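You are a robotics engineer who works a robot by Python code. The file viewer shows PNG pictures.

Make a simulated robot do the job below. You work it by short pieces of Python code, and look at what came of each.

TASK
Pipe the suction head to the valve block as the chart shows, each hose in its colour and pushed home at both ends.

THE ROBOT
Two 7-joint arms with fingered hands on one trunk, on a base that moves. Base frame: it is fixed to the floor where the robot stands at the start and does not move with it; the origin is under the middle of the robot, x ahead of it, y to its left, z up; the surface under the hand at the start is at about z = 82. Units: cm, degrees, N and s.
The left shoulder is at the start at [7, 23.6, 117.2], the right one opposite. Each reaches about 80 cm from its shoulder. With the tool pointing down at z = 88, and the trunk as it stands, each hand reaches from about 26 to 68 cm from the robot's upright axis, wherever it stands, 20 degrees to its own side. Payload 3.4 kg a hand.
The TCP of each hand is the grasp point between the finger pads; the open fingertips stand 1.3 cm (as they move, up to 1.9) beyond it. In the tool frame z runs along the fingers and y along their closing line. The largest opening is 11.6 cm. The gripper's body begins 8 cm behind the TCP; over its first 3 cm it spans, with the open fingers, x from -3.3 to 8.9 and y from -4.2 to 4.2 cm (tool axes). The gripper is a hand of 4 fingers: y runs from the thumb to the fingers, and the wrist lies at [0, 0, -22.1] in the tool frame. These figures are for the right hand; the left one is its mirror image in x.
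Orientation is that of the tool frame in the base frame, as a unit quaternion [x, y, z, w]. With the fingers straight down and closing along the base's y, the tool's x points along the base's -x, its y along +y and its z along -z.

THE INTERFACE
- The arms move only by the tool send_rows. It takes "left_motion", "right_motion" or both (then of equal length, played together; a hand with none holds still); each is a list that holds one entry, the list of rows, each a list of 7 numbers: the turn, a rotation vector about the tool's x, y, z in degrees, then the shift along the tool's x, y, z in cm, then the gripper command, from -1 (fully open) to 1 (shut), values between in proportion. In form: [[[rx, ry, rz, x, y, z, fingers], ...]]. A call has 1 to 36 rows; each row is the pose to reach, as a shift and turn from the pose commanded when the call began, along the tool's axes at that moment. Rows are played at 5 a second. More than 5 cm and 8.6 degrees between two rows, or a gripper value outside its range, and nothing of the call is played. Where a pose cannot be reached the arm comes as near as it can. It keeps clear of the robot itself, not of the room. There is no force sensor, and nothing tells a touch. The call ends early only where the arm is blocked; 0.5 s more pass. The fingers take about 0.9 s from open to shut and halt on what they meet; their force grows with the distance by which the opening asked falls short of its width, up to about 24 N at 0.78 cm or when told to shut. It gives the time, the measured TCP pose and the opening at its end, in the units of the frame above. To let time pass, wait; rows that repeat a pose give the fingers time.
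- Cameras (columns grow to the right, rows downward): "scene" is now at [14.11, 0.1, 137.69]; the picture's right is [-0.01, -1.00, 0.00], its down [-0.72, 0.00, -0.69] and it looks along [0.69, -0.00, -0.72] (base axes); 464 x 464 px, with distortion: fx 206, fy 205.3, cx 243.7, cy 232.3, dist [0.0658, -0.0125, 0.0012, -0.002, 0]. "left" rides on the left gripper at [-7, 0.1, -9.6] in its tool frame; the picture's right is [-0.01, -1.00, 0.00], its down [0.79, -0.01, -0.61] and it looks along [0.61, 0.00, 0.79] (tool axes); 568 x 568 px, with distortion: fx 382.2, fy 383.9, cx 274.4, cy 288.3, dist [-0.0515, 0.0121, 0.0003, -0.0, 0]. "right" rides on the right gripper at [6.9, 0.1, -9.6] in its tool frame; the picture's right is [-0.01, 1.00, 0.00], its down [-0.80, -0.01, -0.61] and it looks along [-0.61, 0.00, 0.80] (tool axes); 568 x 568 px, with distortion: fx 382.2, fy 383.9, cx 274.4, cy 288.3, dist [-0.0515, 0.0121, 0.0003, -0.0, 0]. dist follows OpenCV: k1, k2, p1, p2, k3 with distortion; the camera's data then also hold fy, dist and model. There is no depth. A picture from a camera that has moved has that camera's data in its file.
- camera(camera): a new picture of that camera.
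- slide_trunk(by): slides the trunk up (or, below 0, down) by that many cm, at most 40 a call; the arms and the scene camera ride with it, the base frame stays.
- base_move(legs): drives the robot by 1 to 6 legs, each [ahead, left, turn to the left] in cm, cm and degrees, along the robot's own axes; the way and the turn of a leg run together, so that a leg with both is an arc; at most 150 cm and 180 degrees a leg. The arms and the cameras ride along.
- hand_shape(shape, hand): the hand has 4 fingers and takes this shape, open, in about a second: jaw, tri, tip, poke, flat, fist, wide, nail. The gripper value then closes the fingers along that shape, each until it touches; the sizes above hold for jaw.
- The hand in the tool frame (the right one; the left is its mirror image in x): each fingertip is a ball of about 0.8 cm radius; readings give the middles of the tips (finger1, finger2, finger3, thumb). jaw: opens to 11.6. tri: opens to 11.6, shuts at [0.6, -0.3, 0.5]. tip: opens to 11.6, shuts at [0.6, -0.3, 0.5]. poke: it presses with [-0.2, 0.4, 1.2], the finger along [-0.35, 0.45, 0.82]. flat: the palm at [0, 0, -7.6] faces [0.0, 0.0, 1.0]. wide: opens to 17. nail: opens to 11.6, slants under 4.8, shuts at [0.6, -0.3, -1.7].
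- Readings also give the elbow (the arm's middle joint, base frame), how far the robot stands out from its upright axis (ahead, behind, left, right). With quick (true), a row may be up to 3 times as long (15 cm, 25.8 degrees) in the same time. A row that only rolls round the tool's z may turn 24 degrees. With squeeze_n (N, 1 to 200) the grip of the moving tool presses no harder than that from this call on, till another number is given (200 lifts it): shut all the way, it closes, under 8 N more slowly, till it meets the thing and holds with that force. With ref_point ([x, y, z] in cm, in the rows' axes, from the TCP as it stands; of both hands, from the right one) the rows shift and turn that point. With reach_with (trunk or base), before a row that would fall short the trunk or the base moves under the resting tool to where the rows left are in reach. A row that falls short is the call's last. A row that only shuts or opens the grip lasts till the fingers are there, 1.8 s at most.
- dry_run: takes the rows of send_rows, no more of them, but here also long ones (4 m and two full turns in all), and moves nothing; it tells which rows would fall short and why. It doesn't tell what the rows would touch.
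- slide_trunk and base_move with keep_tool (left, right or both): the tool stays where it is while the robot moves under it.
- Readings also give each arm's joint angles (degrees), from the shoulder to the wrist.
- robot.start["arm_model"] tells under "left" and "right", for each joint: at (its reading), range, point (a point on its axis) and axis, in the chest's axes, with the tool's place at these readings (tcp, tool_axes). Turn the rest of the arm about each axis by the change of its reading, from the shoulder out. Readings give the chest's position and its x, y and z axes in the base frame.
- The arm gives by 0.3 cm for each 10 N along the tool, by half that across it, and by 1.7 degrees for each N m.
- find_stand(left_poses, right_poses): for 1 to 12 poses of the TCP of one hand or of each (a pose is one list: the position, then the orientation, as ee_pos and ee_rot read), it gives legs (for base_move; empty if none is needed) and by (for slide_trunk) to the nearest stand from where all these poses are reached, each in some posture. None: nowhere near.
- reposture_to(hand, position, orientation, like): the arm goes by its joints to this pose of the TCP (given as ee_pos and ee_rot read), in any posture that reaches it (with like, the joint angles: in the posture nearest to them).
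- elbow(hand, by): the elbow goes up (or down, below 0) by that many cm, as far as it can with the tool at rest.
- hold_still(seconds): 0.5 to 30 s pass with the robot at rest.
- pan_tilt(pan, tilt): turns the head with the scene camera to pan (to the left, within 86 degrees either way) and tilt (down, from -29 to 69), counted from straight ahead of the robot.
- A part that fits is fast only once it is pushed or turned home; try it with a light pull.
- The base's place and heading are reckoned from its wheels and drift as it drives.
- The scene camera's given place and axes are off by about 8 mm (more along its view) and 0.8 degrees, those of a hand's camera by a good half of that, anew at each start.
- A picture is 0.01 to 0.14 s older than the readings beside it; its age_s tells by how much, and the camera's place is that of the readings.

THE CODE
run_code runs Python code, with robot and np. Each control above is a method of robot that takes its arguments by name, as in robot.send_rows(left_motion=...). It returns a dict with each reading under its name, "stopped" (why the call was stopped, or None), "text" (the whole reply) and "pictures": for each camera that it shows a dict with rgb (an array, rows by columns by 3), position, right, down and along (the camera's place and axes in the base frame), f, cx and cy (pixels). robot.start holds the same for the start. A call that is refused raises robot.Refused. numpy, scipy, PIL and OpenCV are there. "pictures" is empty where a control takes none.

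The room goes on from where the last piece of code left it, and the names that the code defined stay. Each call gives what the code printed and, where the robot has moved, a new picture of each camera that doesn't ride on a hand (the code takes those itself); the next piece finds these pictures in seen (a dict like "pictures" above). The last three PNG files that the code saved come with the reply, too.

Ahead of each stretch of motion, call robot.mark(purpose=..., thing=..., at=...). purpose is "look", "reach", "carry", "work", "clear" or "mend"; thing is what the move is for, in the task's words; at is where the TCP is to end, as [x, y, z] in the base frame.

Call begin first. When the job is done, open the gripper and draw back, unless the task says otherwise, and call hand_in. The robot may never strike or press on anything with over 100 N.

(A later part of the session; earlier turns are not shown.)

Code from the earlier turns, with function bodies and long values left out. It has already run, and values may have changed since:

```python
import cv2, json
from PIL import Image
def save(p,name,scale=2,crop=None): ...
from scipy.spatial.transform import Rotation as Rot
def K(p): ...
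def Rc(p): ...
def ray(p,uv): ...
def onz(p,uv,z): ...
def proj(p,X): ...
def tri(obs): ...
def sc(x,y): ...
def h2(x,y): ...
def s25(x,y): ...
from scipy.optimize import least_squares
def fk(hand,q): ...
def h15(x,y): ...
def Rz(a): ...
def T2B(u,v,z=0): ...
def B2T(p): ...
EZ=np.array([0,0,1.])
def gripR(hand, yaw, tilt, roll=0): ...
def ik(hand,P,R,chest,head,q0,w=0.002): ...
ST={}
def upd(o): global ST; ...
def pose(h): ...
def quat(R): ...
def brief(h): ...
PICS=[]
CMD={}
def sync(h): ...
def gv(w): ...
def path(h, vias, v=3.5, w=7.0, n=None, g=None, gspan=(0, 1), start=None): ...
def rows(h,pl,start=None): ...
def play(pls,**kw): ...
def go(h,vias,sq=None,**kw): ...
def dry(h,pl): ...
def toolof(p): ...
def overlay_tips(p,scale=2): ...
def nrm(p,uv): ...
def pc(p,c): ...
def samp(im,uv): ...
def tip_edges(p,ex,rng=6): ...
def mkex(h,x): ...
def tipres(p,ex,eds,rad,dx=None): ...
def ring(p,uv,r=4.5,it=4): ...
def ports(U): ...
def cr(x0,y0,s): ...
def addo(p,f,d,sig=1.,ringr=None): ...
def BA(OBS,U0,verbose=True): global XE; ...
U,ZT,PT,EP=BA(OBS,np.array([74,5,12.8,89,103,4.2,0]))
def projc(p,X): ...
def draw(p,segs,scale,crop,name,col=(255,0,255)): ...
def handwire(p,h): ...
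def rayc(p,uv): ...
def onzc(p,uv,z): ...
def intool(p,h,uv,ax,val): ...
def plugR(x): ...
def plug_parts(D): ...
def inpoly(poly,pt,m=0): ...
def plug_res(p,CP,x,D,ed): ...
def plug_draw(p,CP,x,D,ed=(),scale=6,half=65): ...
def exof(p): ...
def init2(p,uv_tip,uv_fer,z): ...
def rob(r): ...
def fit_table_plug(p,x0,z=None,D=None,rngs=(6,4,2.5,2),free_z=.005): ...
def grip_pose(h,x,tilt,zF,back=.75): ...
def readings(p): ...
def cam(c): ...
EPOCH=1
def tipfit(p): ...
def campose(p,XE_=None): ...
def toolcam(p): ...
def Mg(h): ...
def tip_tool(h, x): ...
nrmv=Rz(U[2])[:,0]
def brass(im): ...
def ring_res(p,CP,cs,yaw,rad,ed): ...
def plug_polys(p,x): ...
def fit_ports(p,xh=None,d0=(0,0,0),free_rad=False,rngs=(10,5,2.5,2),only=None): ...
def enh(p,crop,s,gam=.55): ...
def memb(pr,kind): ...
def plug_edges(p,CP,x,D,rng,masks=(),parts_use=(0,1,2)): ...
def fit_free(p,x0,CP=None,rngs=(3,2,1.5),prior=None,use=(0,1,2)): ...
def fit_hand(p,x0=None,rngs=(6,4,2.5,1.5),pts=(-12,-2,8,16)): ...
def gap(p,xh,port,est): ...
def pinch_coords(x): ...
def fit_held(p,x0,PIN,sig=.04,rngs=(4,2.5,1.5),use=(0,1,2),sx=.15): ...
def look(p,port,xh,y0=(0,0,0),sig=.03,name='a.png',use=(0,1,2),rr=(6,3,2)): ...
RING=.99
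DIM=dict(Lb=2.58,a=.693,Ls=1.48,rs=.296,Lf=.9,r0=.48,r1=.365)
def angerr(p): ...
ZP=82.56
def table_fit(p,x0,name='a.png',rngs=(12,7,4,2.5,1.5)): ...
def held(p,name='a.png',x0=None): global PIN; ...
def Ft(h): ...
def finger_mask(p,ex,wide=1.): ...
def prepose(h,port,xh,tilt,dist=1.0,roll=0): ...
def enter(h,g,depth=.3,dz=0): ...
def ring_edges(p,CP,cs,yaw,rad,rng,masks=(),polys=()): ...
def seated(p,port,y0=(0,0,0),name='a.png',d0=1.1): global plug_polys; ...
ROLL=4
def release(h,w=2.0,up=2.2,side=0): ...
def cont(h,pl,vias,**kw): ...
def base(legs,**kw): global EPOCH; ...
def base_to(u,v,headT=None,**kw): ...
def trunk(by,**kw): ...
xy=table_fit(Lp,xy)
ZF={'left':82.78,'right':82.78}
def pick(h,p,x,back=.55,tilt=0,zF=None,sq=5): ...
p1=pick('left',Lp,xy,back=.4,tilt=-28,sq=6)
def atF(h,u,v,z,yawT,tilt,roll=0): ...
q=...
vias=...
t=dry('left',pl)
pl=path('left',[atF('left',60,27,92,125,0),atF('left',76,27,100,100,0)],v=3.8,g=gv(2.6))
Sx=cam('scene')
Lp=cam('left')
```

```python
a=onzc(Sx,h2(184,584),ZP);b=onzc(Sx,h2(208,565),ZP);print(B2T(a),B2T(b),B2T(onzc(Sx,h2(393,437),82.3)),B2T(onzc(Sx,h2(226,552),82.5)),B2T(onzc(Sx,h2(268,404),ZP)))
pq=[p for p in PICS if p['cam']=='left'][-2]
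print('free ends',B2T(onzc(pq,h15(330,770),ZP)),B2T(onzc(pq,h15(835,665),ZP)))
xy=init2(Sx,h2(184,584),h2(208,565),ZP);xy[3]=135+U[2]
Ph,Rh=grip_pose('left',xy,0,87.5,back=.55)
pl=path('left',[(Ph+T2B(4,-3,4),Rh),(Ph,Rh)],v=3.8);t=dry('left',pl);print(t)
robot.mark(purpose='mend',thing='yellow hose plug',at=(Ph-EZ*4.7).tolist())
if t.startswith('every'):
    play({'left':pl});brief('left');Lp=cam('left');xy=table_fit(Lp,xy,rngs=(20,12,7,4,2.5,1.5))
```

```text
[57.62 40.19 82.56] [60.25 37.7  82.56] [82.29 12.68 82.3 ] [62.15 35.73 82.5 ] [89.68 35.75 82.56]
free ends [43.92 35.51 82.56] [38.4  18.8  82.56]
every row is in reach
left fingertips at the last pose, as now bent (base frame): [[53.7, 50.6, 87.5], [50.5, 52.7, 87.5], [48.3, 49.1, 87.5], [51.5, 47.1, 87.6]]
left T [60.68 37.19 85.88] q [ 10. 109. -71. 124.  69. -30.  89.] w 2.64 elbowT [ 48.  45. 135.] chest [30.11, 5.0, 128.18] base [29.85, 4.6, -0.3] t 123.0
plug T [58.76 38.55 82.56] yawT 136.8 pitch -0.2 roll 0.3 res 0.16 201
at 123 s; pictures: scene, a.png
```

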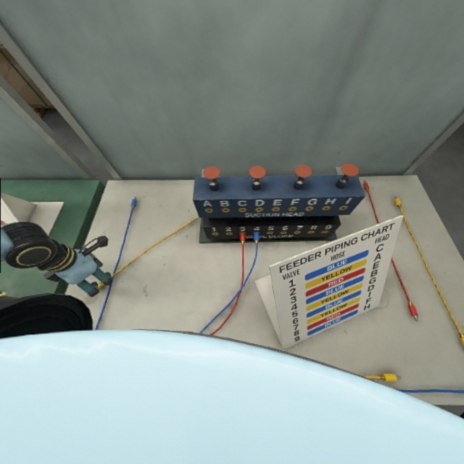

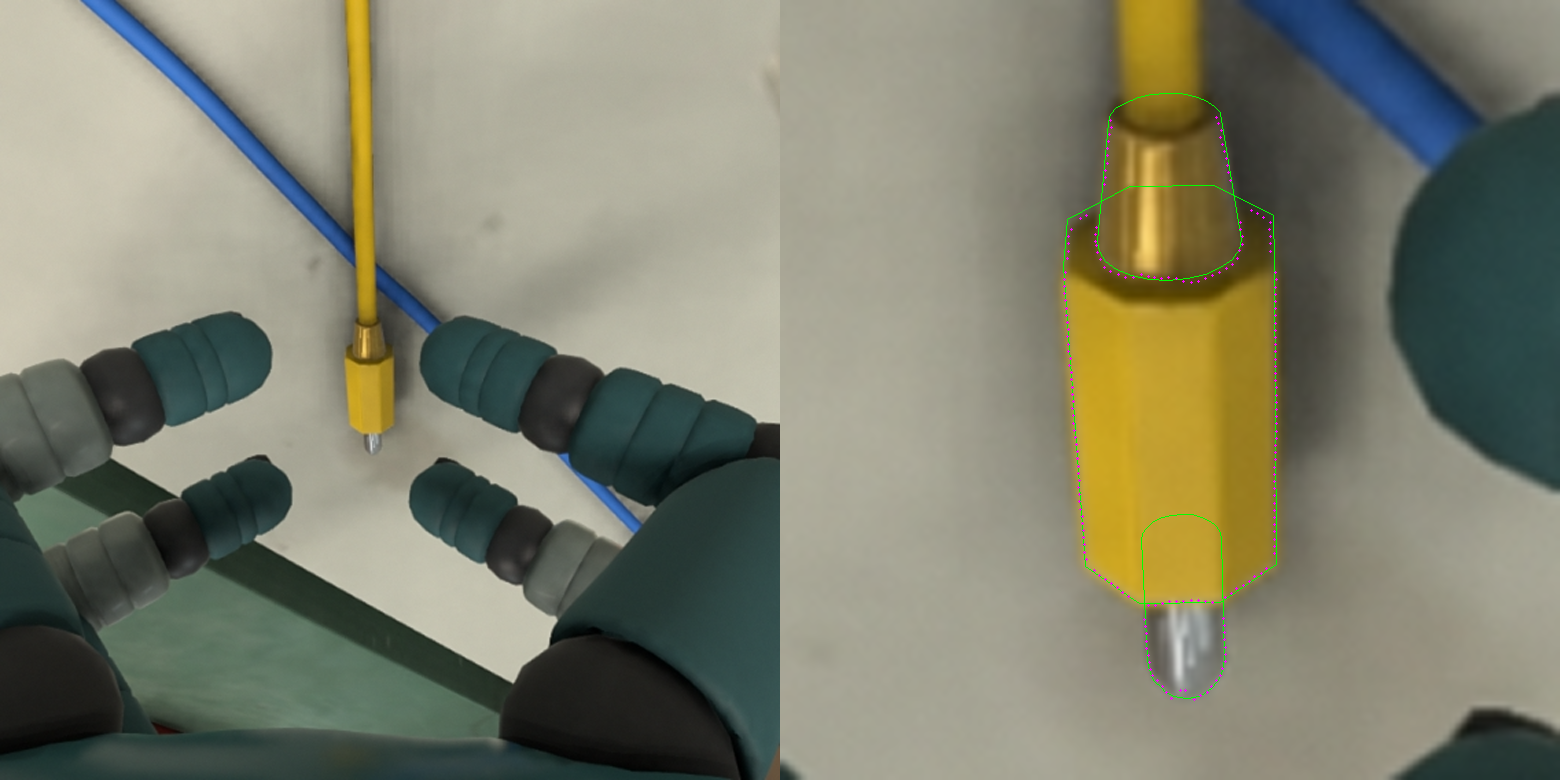

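```python
p1=pick('left',Lp,xy);print(readings(p1)[0]-CMD['left'][0],ST['left_fingertips'])
P,R=CMD['left']
go('left',[(P+EZ*1.2,R),(P+T2B(2,3,5),R)],v=2.2)
p2=cam('left');xh=held(p2,x0=np.array([.65,0,-.4,0,0,0]))
vias=[atF('left',71,46,99,115,8),atF('left',79,44,116,85,35),atF('left',83,32,126,25,55),atF('left',78,24,116,0,42),atF('left',66,12,98,0,12),atF('left',65,2,93,0,4)]
pl=path('left',vias,v=3.8);print(len(pl),dry('left',pl))
q=np.array(ST['left_joint angles'])
for P,R in vias:
    q,e,pts=ik('left',P,R,np.array(ST['chest position']),-.3,q);print(q.round(),round(e,2),B2T(pts[3]).round(),B2T(pts[5]).round())
```

```text
[ 0.06 -0.03  0.14] [[-1.86, 1.02, -1.74], [1.87, 1.38, -1.78], [1.88, -1.23, -1.71], [-1.91, -0.84, -1.73]]
held [ 0.7  -0.06 -0.35  1.26 -0.48 -0.95] res 0.31 162 pin [-0.7   0.07  0.35] tips [1.02, 1.38, -1.23, -0.7]
36 left hand would fall short: row 24, 25, 26, 27, 28, 29, 30, 31, 32, 33, 34, 35, 36 (row 24: joint 4 at its end (1 is at the shoulder); short by 3.3 cm and 6.0 degrees; another posture of the arm reaches the last pose; with reach_with the robot looks for a place from which the rows are in reach)
left fingertips at the last pose, as now bent (base frame): [[59.4, 14.8, 92.8], [63.2, 15.3, 93.0], [62.6, 17.9, 93.0], [59.1, 16.4, 92.8]]
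[ 17. 111. -51. 107.  96. -60.  43.] 0.0 [ 48.  45. 136.] [ 73.  42. 119.]
[ -6. 131. -14. 111.  91. -75.  31.] 0.0 [ 52.  39. 145.] [ 78.  31. 132.]
[ 20. 139. -19. 138.  64. -51.   7.] 0.0 [ 42.  38. 148.] [ 67.  24. 136.]
[ 18. 135. -27. 144.  68. -33. -13.] 2.04 [ 44.  40. 146.] [ 65.  25. 131.]
[ 44.  70. -72. 144.  49. -87.  -3.] 1.56 [ 57.  41. 120.] [ 62.  11. 117.]
[ 44.  45. -78. 130.  48. -94.   3.] 0.0 [ 61.  32. 113.] [ 62.   2. 113.]
at 128 s; pictures: scene, a.png
```

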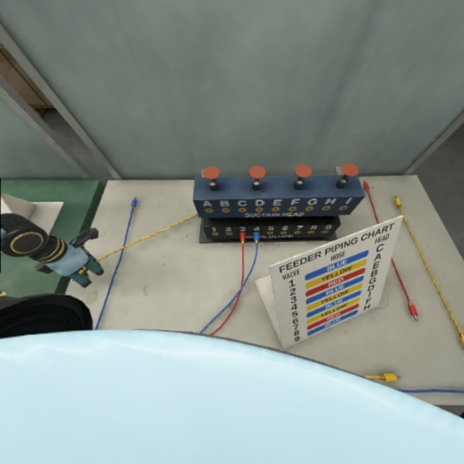

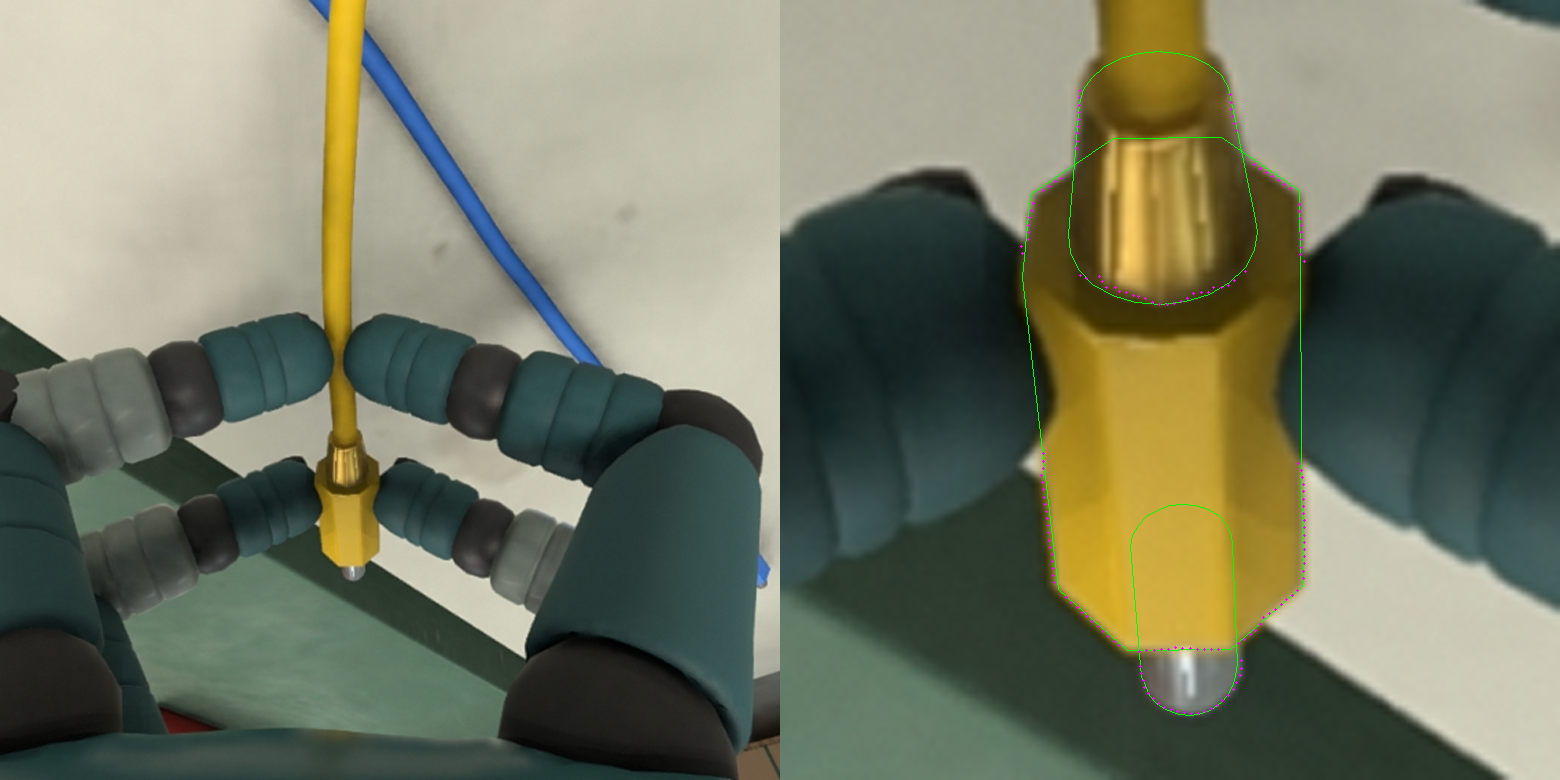

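```python
v1=[atF('left',71,46,99,115,8),atF('left',80,44,116,85,30),atF('left',86,32,126,20,48)]
v2=[atF('left',82,23,114,0,24),atF('left',73,19,102,0,6),atF('left',66.5,12,94,0,2),atF('left',66.5,2.5,92,0,3)]
pl=path('left',v1+v2,v=3.8);t=dry('left',pl);print(len(pl),t)
robot.mark(purpose='carry',thing='yellow hose to valve 2',at=(ports(U)['2']-T2B(6,0)).tolist())
if t.startswith('every'):
    go('left',v1,v=3.6);brief('left');print(ST['left_fingertips'])
    Sx=cam('scene');save(Sx,'s.png',2);p3=cam('left');xh=held(p3,x0=xh)
```

```text
36 every row is in reach
left fingertips at the last pose, as now bent (base frame): [[60.8, 15.6, 91.8], [64.6, 16.2, 92.0], [64.0, 18.7, 92.0], [60.4, 17.3, 91.8]]
left T [ 86.2   31.83 123.51] q [ 31. 109. -17. 128.  68. -71. -20.] w 0.28 elbowT [ 46.  45. 137.] chest [30.23, 4.86, 128.17] base [29.85, 4.6, -0.3] t 132.5
[[-1.86, 1.02, -1.74], [1.87, 1.38, -1.78], [1.88, -1.23, -1.71], [-1.9, -0.7, -1.67]]
held [ 0.79 -0.08 -0.46  1.14 -0.37  1.58] res 0.27 168 pin [-0.8   0.1   0.45] tips [1.02, 1.38, -1.23, -0.7]
at 133 s; pictures: scene, s.png, a.png
```

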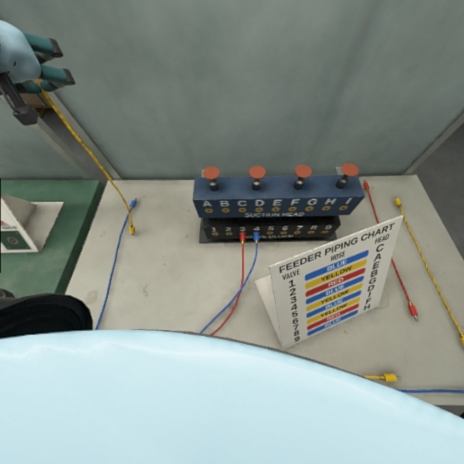

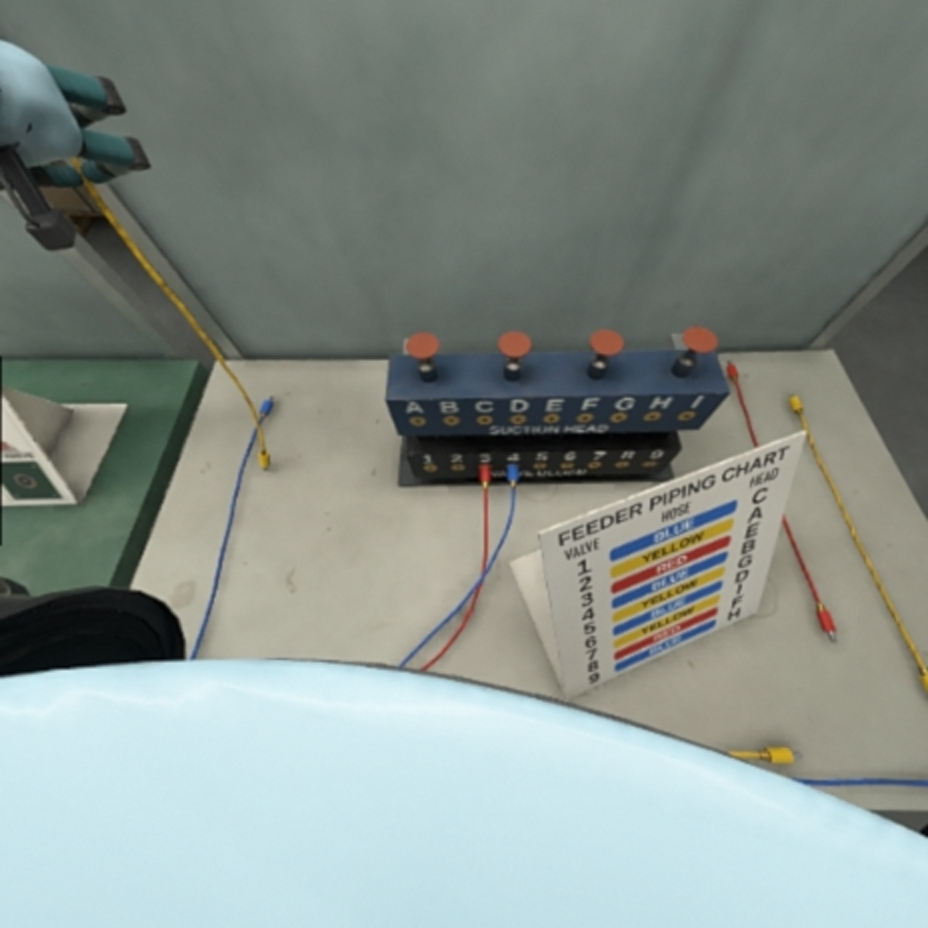

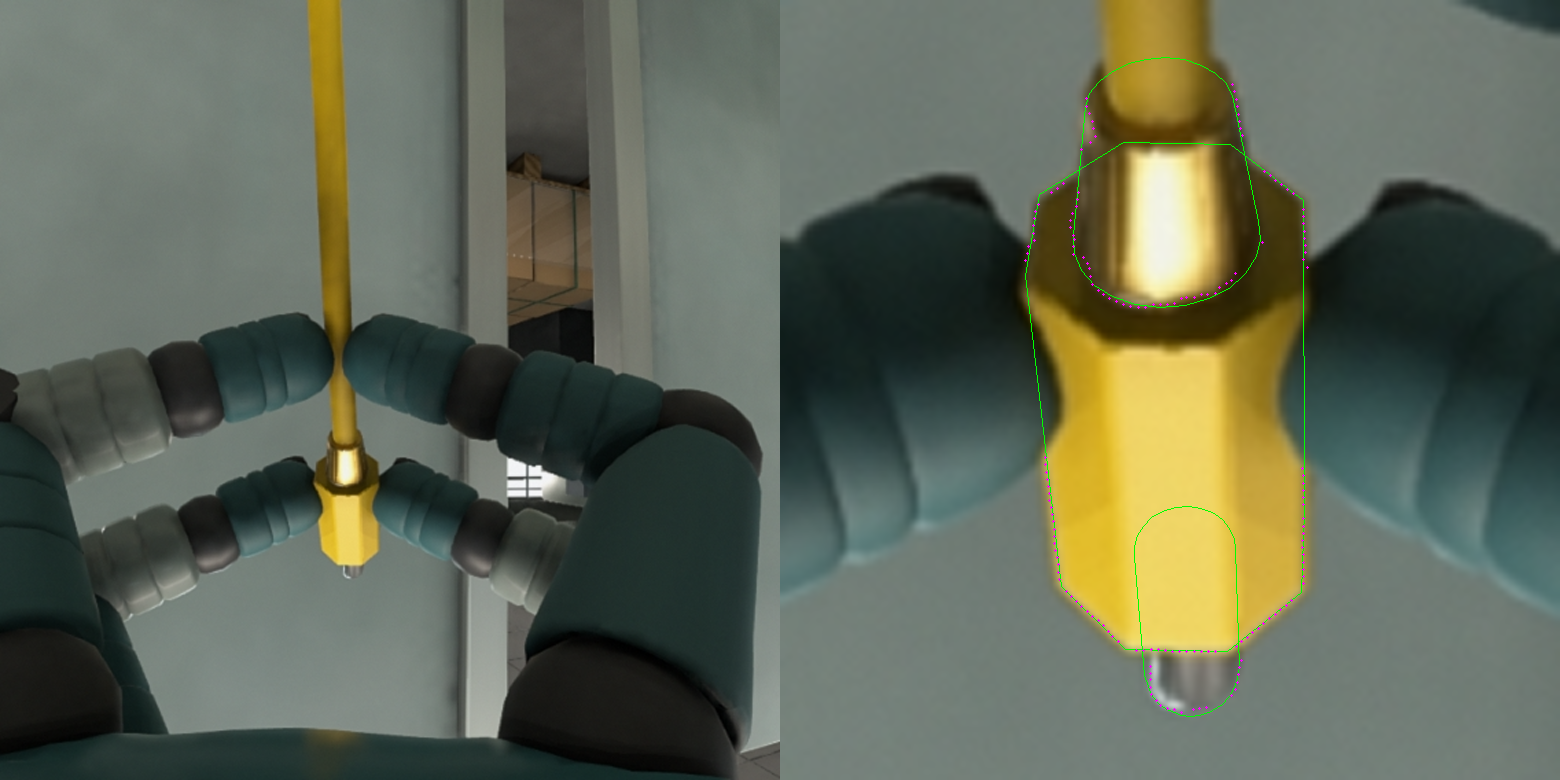

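```python
def base(legs,**kw):
    global EPOCH
    b0=np.array(ST['robot x, y, heading']);old={h:pose(h) for h in CMD};o=upd(robot.base_move(legs=legs,**kw));b1=np.array(ST['robot x, y, heading'])
    turn=np.mean([b1[2]-b0[2]]+[Rot.from_matrix(pose(h)[1]@old[h][1].T).as_rotvec(degrees=True)[2] for h in CMD]);Rd=Rz(turn)
    for h in CMD:
        P,R=CMD[h];P2=Rd@(P-np.r_[b0[:2],0])+np.r_[b1[:2],0];P2[:2]=(P2[:2]+2*pose(h)[0][:2])/3;CMD[h]=(P2,Rd@R)
        if np.linalg.norm(P2-pose(h)[0])>.7: print('resync',h,P2-pose(h)[0]);sync(h)
    EPOCH+=1;print('base T',B2T(np.r_[b1[:2],0])[:2],'headT %.1f'%(b1[2]-U[2]),o['stopped'])
    return o
base_to(20.5,-5)
PIN=np.array([-.76,0,.41]);xh,_,_=fit_held(p2,xh,PIN,.01);PIN=pinch_coords(xh);print(xh,PIN)
Pp,Rg=prepose('left','2',xh,3.5,dist=1.3,roll=-4)
v2=[atF('left',72,22,123,-20,35),atF('left',65,17,113,-20,18),atF('left',62,10,101,-10,5),(Pp+T2B(-1.5,.5,4),Rg),(Pp,Rg)]
pl=path('left',v2,v=3.3);t=dry('left',pl);print(len(pl),t)
Sx=cam('scene');save(Sx,'s.png',2)
```

```text
base T [20.05 -4.89] headT -12.8 None
[ 0.76 -0.06 -0.41  1.4  -0.02  1.93] [-0.76  0.08  0.41]
22 every row is in reach
left fingertips at the last pose, as now bent (base frame): [[62.1, 14.2, 89.0], [65.9, 14.7, 89.3], [65.4, 17.2, 89.1], [61.8, 15.9, 88.9]]
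at 136 s; pictures: scene, s.png
```

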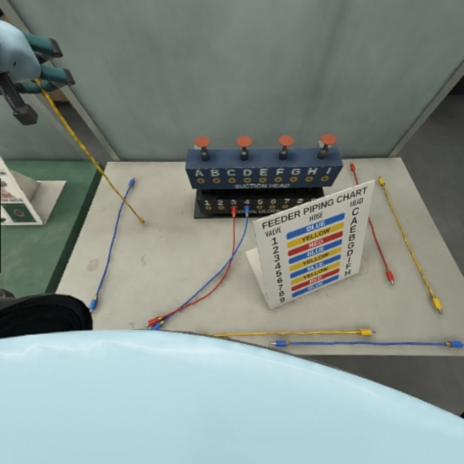

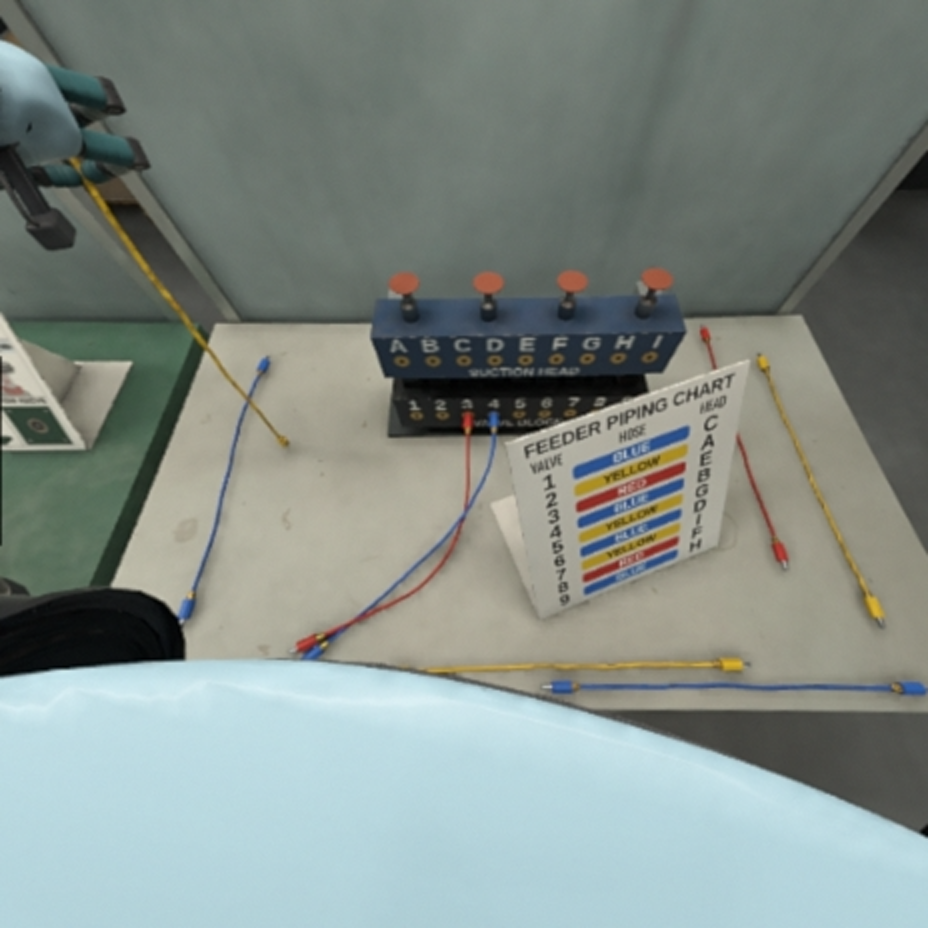

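```python
play({'left':pl});brief('left');print(ST['left_fingertips'])
def look(p,port,xh,y0=(0,0,0),sig=.02,name='a.png',use=(0,1,2),rr=(14,7,3,2),sx=.15):
    xh,ed,e=fit_held(p,xh,PIN,sig,use=use,sx=sx)
    est,y,red,e2=fit_ports(p,xh,y0,rngs=rr);g,ya,pi=gap(p,xh,port,est)
    print('plug',xh,round(e,2),len(ed),'pin',pinch_coords(xh),'| port',B2T(est[port]),round(e2,2),len(red),'| GAP',B2T(g),'yaw %.1f pitch %.1f'%(ya,pi),'lag',B2T(readings(p)[0]-p['cmd'][0]))
    im=plug_draw(p,toolcam(p),xh,DIM,ed,4,100)
    CP=toolcam(p);c=pc(p,((xh[:3]+plug_parts(DIM)[0]@plugR(xh).T)-CP[0])@CP[1]).mean(0).round().astype(int)-100
    uv=projc(p,est[port])[0];cv2.drawMarker(im,tuple(int(a) for a in((uv-c+.5)*4-.5)),(0,255,255),cv2.MARKER_CROSS,12,1)
    for e_ in red: cv2.circle(im,tuple(int(a) for a in((e_[3]-c+.5)*4-.5).round()),1,(0,255,255),-1)
    Image.fromarray(np.hstack([im[:,220:-220],enh(p,(c[0]+55,c[1],c[0]+145,c[1]+200),4,.7)[:800] if c[1]+200<=568 else im[:,220:-220],cv2.resize(p['rgb'],(800,800),interpolation=cv2.INTER_CUBIC)])).save(name)
    return xh,g,y[:3],est,ya,pi
p4=cam('left');xh,g,y0,est,ya,pi=look(p4,'2',xh,use=(0,2))
```

```text
left T [65.58  0.82 87.39] q [ 29.  39. -52. 106.  45. -89. -29.] w 0.29 elbowT [ 48.  29. 109.] chest [21.31, -0.06, 128.14] base [20.63, -0.24, 0.3] t 140.8
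[[-1.86, 1.02, -1.74], [1.87, 1.38, -1.78], [1.92, -1.18, -1.67], [-1.9, -0.7, -1.67]]
plug [ 0.7  -0.06 -0.39  1.24 -0.09  2.96] 0.28 127 pin [-0.7   0.07  0.39] | port [72.05  0.59 88.89] 0.09 99 | GAP [ 1.5  -0.18 -0.15] yaw -0.4 pitch 3.3 lag [-0.3   0.11  0.18]
at 141 s; pictures: scene, a.png
```

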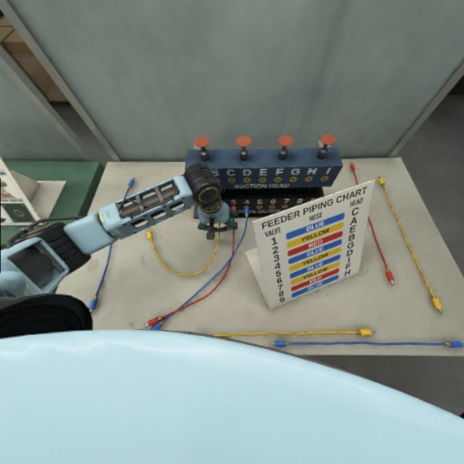

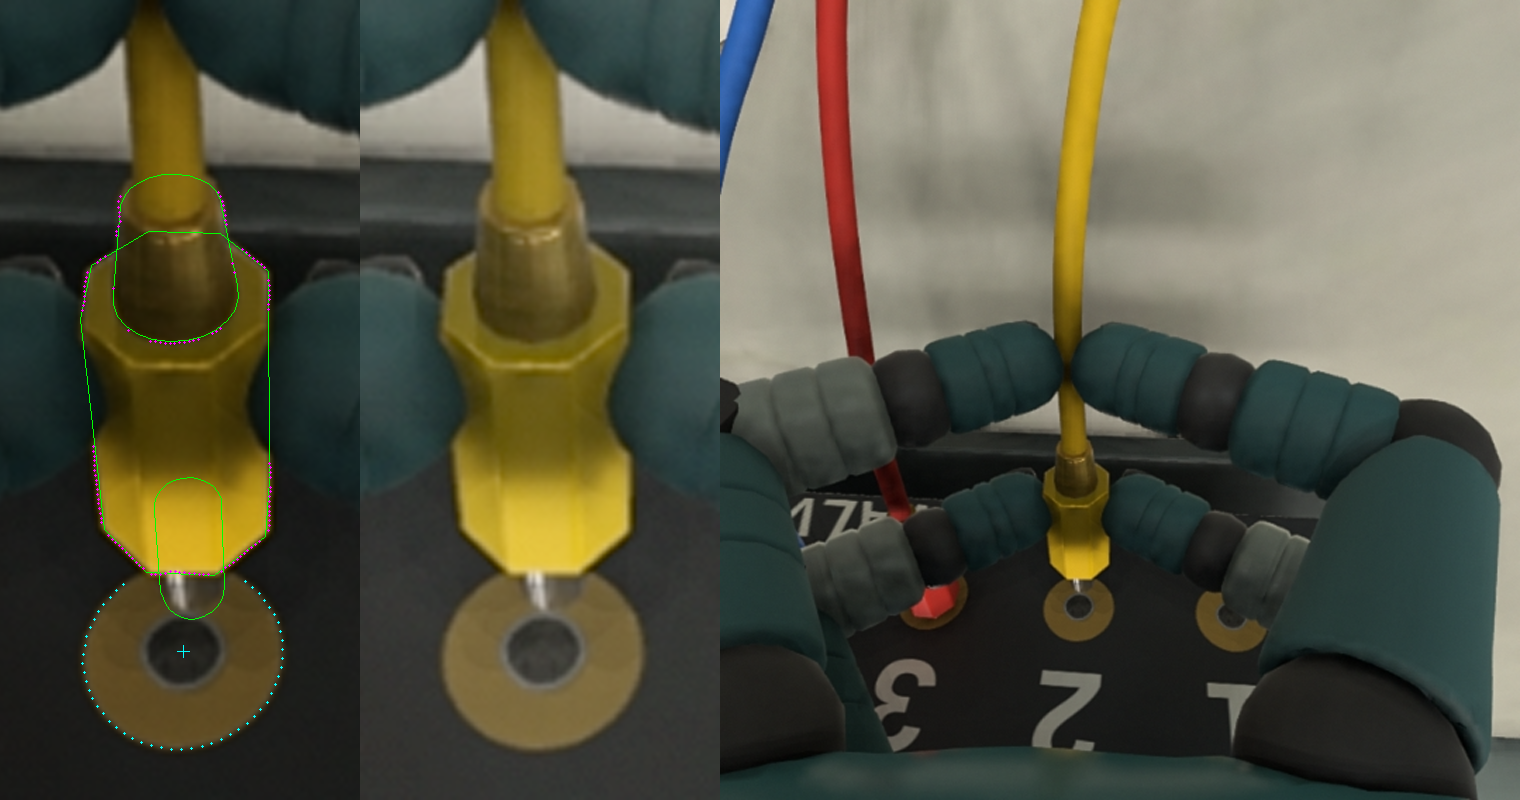

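```python
def trim(p,k=.6):
    h=p['cam'];d=readings(p)[0]-CMD[h][0];CMD[h]=(CMD[h][0]+k*d,CMD[h][1]);p['cmd']=CMD[h];return d
for p in PICS[-14:]:
    if p['cam']=='left': print(B2T(readings(p)[0]-p['cmd'][0]),angerr(p))
trim(p4)
robot.mark(purpose='work',thing='yellow plug into valve 2',at=(ports(U)['2']-T2B(4,0)).tolist())
enter('left',g,.4,0)
p5=cam('left');xh,g,y0,est,ya,pi=look(p5,'2',xh,y0,use=(0,2),rr=(6,3,2))
```

```text
[0.07 0.02 0.07] [0.2  0.04 0.31]
[-0.03 -0.14 -0.  ] [-0.09  0.28 -0.46]
[-0.08 -0.27  0.09] [-0.06  0.28 -0.17]
[-0.05 -0.02  0.21] [-0.18 -0.15 -0.04]
[-0.01 -0.01  0.1 ] [-0.1   0.26 -0.19]
[-0.08 -0.03  0.14] [-0.19 -0.19 -0.56]
[ 0.05 -0.04  0.14] [-0.29 -0.   -0.38]
[ 0.12 -0.12 -0.04] [-0.3   0.07 -0.36]
[ 0.11 -0.13  0.16] [-0.15 -0.01 -0.28]
[-0.3   0.11  0.18] [-0.07  0.01 -0.47]
plug [ 0.68 -0.02 -0.37  3.4   1.25  4.54] 0.4 133 pin [-0.67  0.06  0.39] | port [72.19  0.58 88.84] 0.03 40 | GAP [-0.29 -0.01 -0.1 ] yaw 2.0 pitch 4.5 lag [-0.12 -0.16  0.1 ]
at 142 s; pictures: scene, a.png
```

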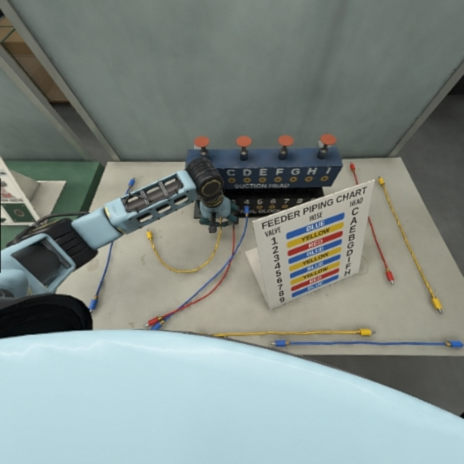

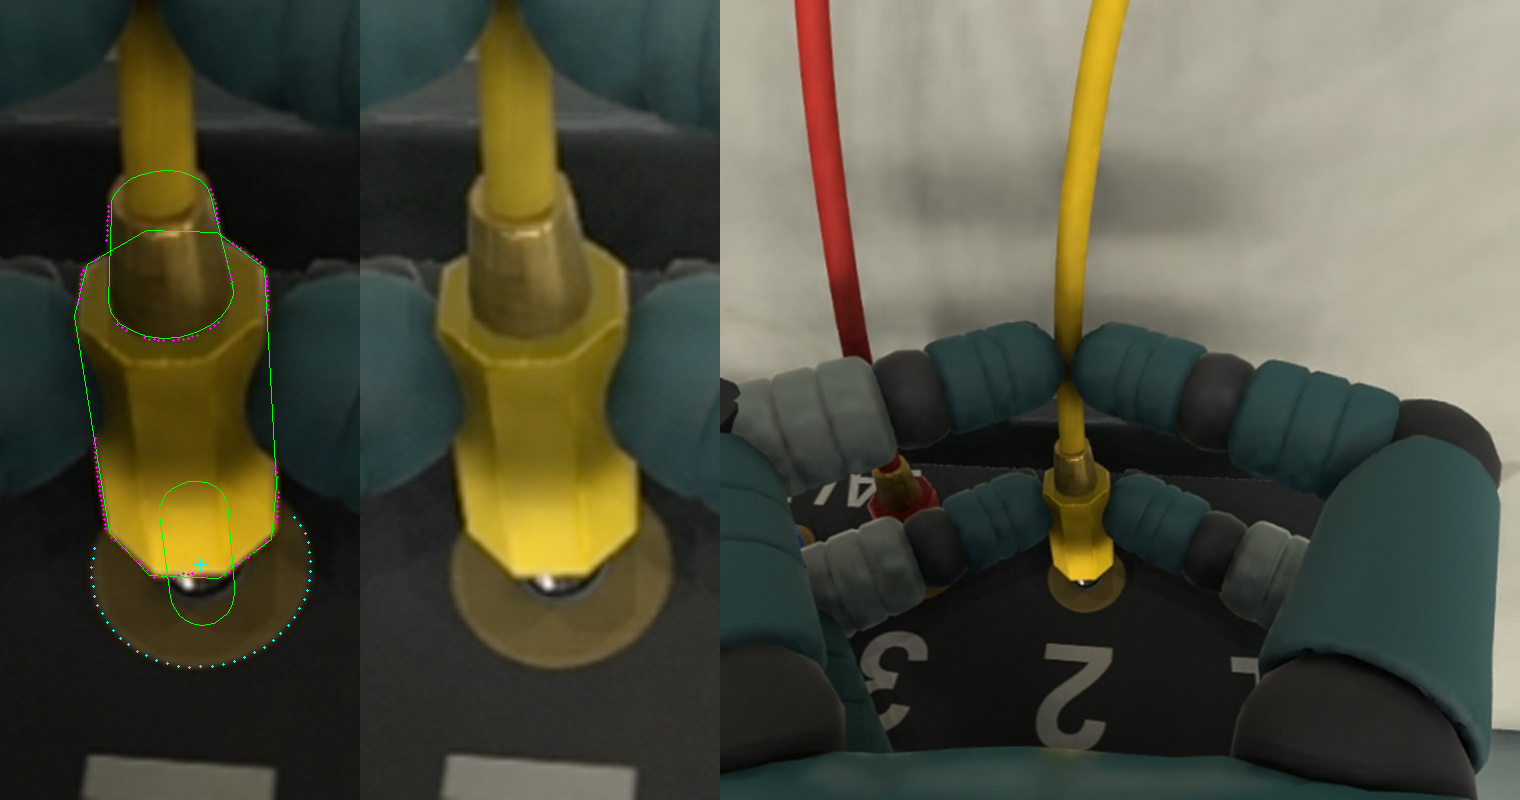

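```python
def push(h,port,g,ya,pi,y0,tilt,over=.5,keep_pitch=2.5):
    global ROLL
    P,R=CMD[h];F=P+R@Ft(h);dep=-B2T(g)[0]
    zt=B2T(R[:,2]);t0=np.degrees(np.arcsin(zt[0]));ROLL=np.degrees(np.arctan2(zt[1],-zt[2]))
    Rg=Rot.from_rotvec(-Rz(U[2])[:,1]*np.radians(tilt-t0)).as_matrix()@R
    dv=3*np.tan(np.radians(np.clip(ya,-5,5)))*.8;dz=3*np.tan(np.radians(np.clip(pi-keep_pitch,-6,12)))*.8-.05
    F2=F+T2B(1.18-dep+over,dv,dz);Fm=F+T2B((1.18-dep+over)*.35,dv*.8,dz*.8)
    Rm=Rot.from_matrix([R,Rg]).mean().as_matrix()
    go(h,[(Fm-Rm@Ft(h),Rm),(F2-Rg@Ft(h),Rg)],n=7,sq=22)
    p=cam(h);dep,xs,y=seated(p,port,y0,'b.png');return dep,y,p
def pull(h,port,y0,p,extra=.28):
    P,R=CMD[h];lag=B2T(readings(p)[0]-P);b=np.clip(lag[0],-.7,-.35)-extra;s=np.array([0,lag[1]*.5,lag[2]*.5])
    play({h:[(P+T2B(*(s*f+[b*f,0,0])),R,1.) for f in(.4,.8,1)]})
    p=cam(h);dep,xs,y=seated(p,port,y0,'c.png');return dep
dep,y0,p6=push('left','2',g,ya,pi,y0,7.5)
if dep>1.03: dep=pull('left','2',y0,p6)
```

```text
port [74.4   0.28 87.66] 23 DEPTH 1.09 ang [-0.31  2.22 -1.99] 0.33 31 lag [-0.62 -0.31  0.02] centre-pinch [ 2.86 -0.18 -1.47]
port [73.33  0.22 88.08] 12 DEPTH 1.13 ang [-3.4  -0.64 -5.09] 0.26 29 lag [ 0.14 -0.08 -0.03] centre-pinch [ 2.03 -0.2  -0.93]
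at 145 s; pictures: scene, b.png, c.png
```

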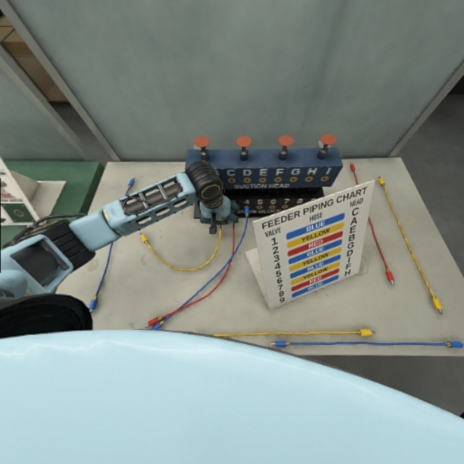

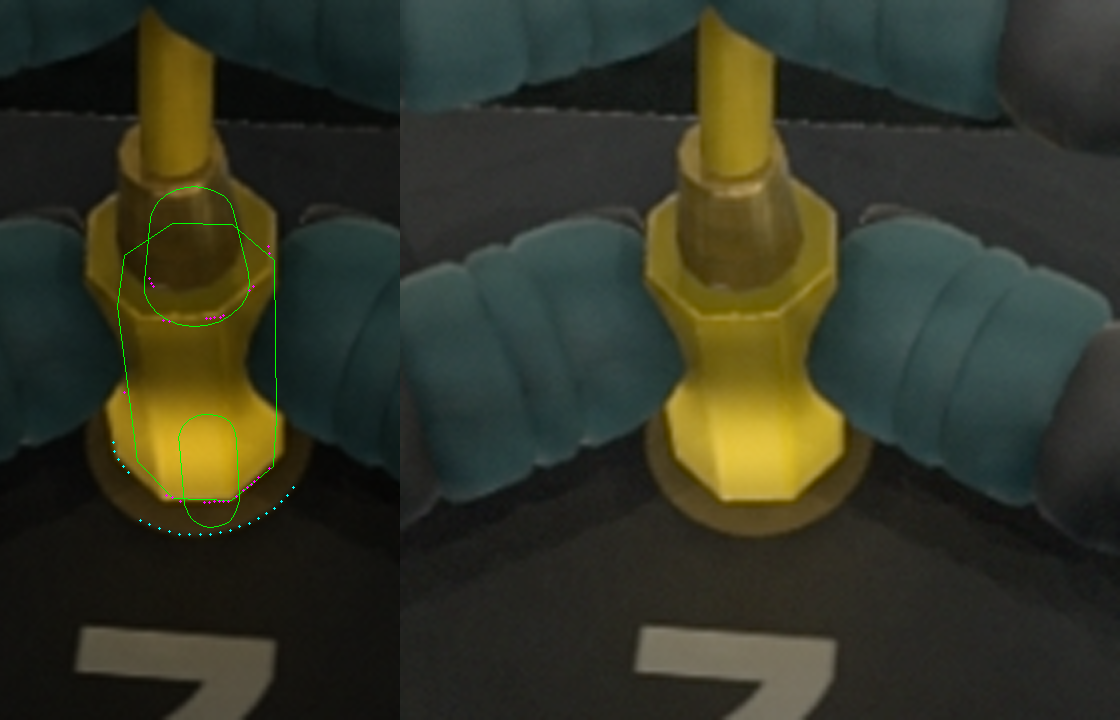

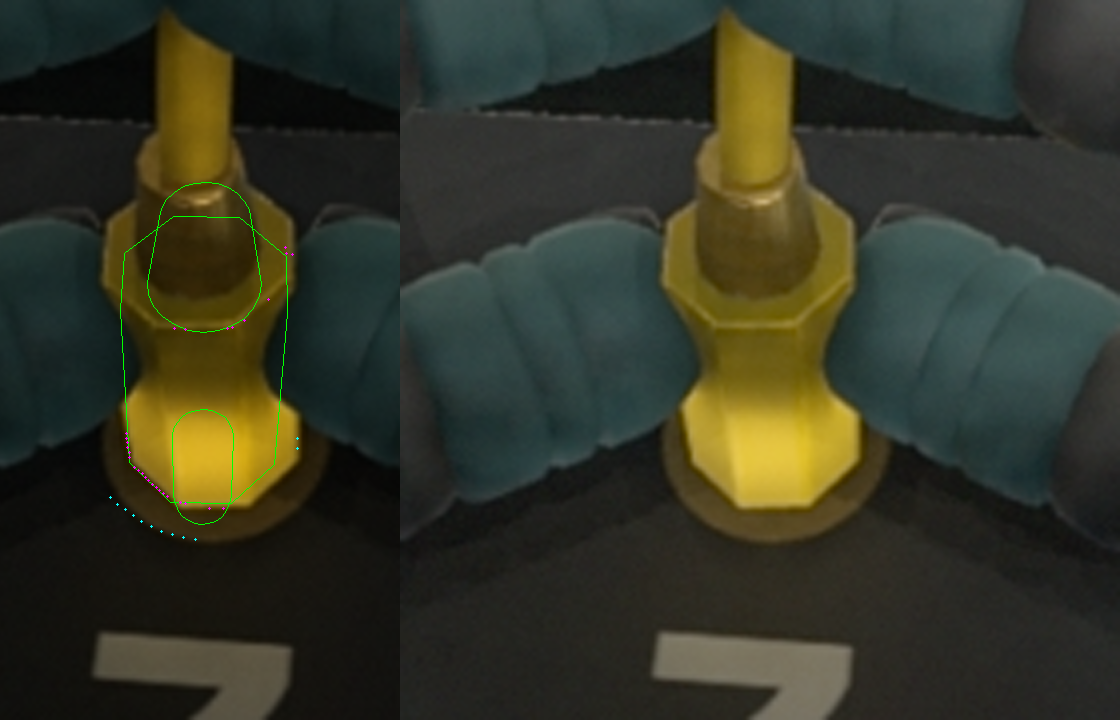

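```python
def seated(p,port,y0=(0,0,0),name='a.png',xh0=None):
    h=p['cam'];CP=campose(p);P,R=p['tool'];x0=(xh if xh0 is None else xh0).copy()
    def pr(y):
        d=pinch_coords(y)-PIN;return np.r_[d[0]/.3,d[2]/.05,y[5]/10]
    best=None
    for dp in(0,-5):
        xi=x0.copy();xi[4]+=dp
        xg,ed,e=fit_free(p,xi,toolcam(p),(6,4,2.5,1.5),pr,(0,2))
        sc_=np.mean(np.minimum(np.abs(plug_res(p,toolcam(p),xg,DIM,ed)),1))+5/(1+len(ed))
        if best is None or sc_<best[0]: best=(sc_,xg,ed)
    _,xg,ed=best
    pol=plug_polys(p,xg);pol=[pol[0],pol[2]];mk=finger_mask(p,exof(p),.95)
    Rw=R@Mg(h);cw=P+R@Ft(h)+Rw@xg[:3];dw=Rw@plugR(xg)[:,0];front=cw+dw*DIM['Lb']/2
    # the ring lies on the plug's axis: only its distance along the port normal is unknown
    res=[]
    for gp in np.arange(-.1,.9,.1):
        c={port:front+nrmv*gp};red=ring_edges(p,CP,c,U[2],RING,2,mk,pol)
        if len(red)>6: res.append((np.mean(np.minimum(np.abs(ring_res(p,CP,c,U[2],RING,red)),1.5))+4/len(red),gp))
    gp=min(res)[1];y=np.array([gp,0,0.])
    for rng in(3,2):
        red=ring_edges(p,CP,{port:front+T2B(*y)},U[2],RING,rng,mk,pol)
        y=least_squares(lambda y:np.r_[rob(ring_res(p,CP,{port:front+T2B(*y)},U[2],RING,red)/.4)*.5,y[1]/.1,y[2]/.01],y).x
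    dep=1.18-y[0];dT=B2T(dw)
    print('DEPTH %.2f'%dep,'side %.2f'%y[1],len(red),'plug',xg,len(ed),'yaw %.1f pitch %.1f'%(np.degrees(np.arctan2(dT[1],dT[0])),np.degrees(np.arcsin(dT[2]))),'lag',B2T(readings(p)[0]-p['cmd'][0]))
    TC=toolcam(p);im=plug_draw(p,TC,xg,DIM,ed,4,80);c=pc(p,((xg[:3]+plug_parts(DIM)[0]@plugR(xg).T)-TC[0])@TC[1]).mean(0).round().astype(int)-80
    for e_ in red: cv2.circle(im,tuple(int(a) for a in((e_[3]-c+.5)*4-.5).round()),1,(0,255,255),-1)
    Image.fromarray(np.hstack([im[:,150:-150],enh(p,(c[0],c[1],c[0]+160,c[1]+160),4,.7)])).save(name)
    return dep,xg,np.array(y0)
seated(p5,'2',y0,'a.png');seated(p6,'2',y0,'b.png');seated([p for p in PICS if p['cam']=='left'][-1],'2',y0,'c.png');
```

```text
DEPTH 0.29 side 0.03 40 plug [ 0.6  -0.01 -0.3   3.31  0.34  3.03] 136 yaw 1.8 pitch 3.6 lag [-0.12 -0.16  0.1 ]
DEPTH 1.22 side 0.01 30 plug [ 0.59  0.01 -0.36  2.51 -4.61  2.24] 101 yaw 0.6 pitch 2.6 lag [-0.62 -0.31  0.02]
DEPTH 1.23 side -0.00 30 plug [ 0.7   0.02 -0.39  2.56 -4.04  2.06] 84 yaw 0.9 pitch 3.2 lag [ 0.14 -0.08 -0.03]
at 145 s; pictures: a.png, b.png, c.png
```

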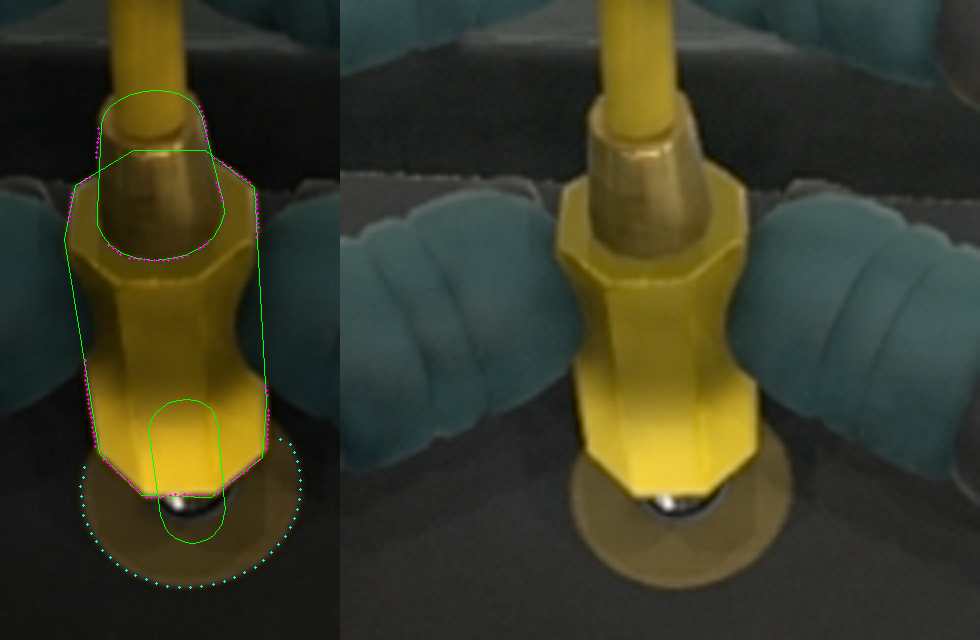

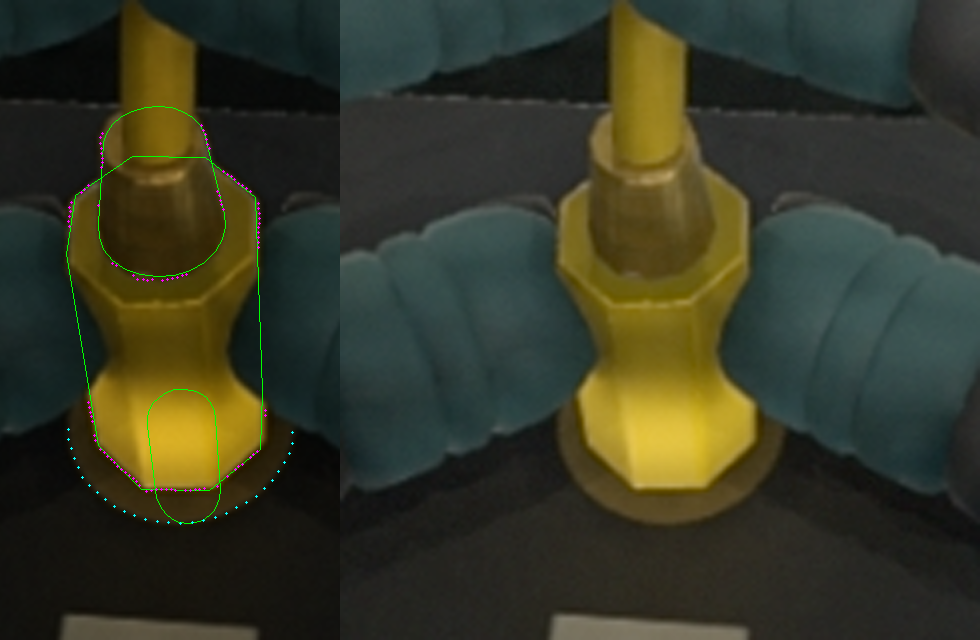

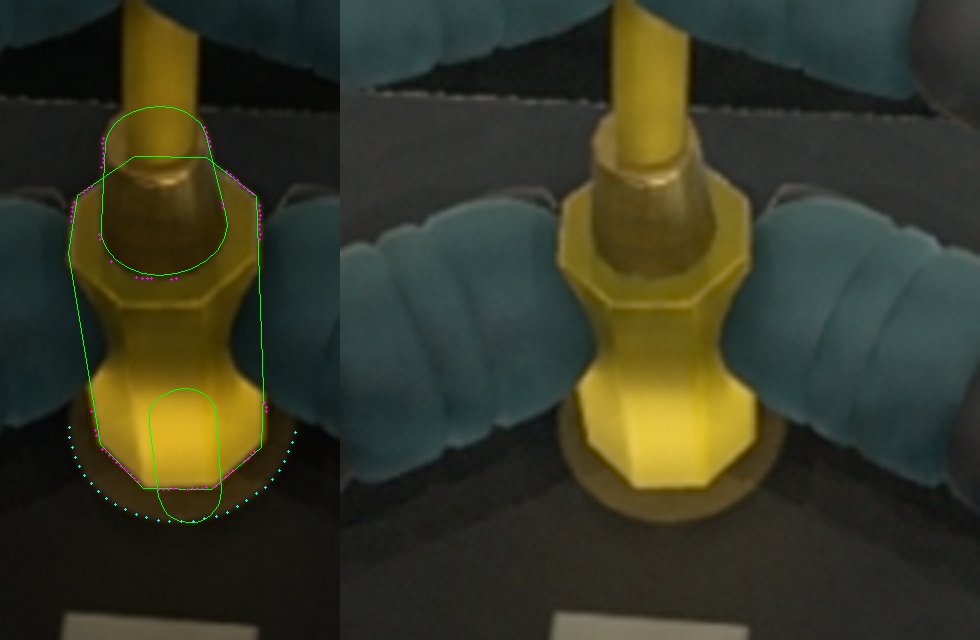

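```python
robot.mark(purpose='clear',thing='yellow hose at valve 2',at=T2B(67,14,94).tolist())
pl=release('left',side=.2)
pl=cont('left',pl,[atF('left',68.5,5,95,0,5),atF('left',71,21,96,0,0)],v=4,g=gv(2.6))
print(dry('left',pl));play({'left':pl})
Sx=cam('scene');xb=np.r_[onzc(Sx,(132,183),ZP),U[2],0,0];print(B2T(xb[:3]))
robot.mark(purpose='reach',thing='blue hose plug',at=xb[:3].tolist())
base_to(27,3)
Lp=cam('left');trim(Lp);save(Lp,'l.png',1.5);Sx=cam('scene');save(Sx,'s.png',2)
```

```text
every row is in reach
left fingertips at the last pose, as now bent (base frame): [[61.1, 34.9, 96.2], [64.9, 35.3, 96.2], [64.4, 37.5, 96.0], [60.8, 36.0, 96.2]]
[88.71 35.57 82.56]
base T [26.86  3.22] headT -13.1 None
at 150 s; pictures: scene, l.png, s.png
```

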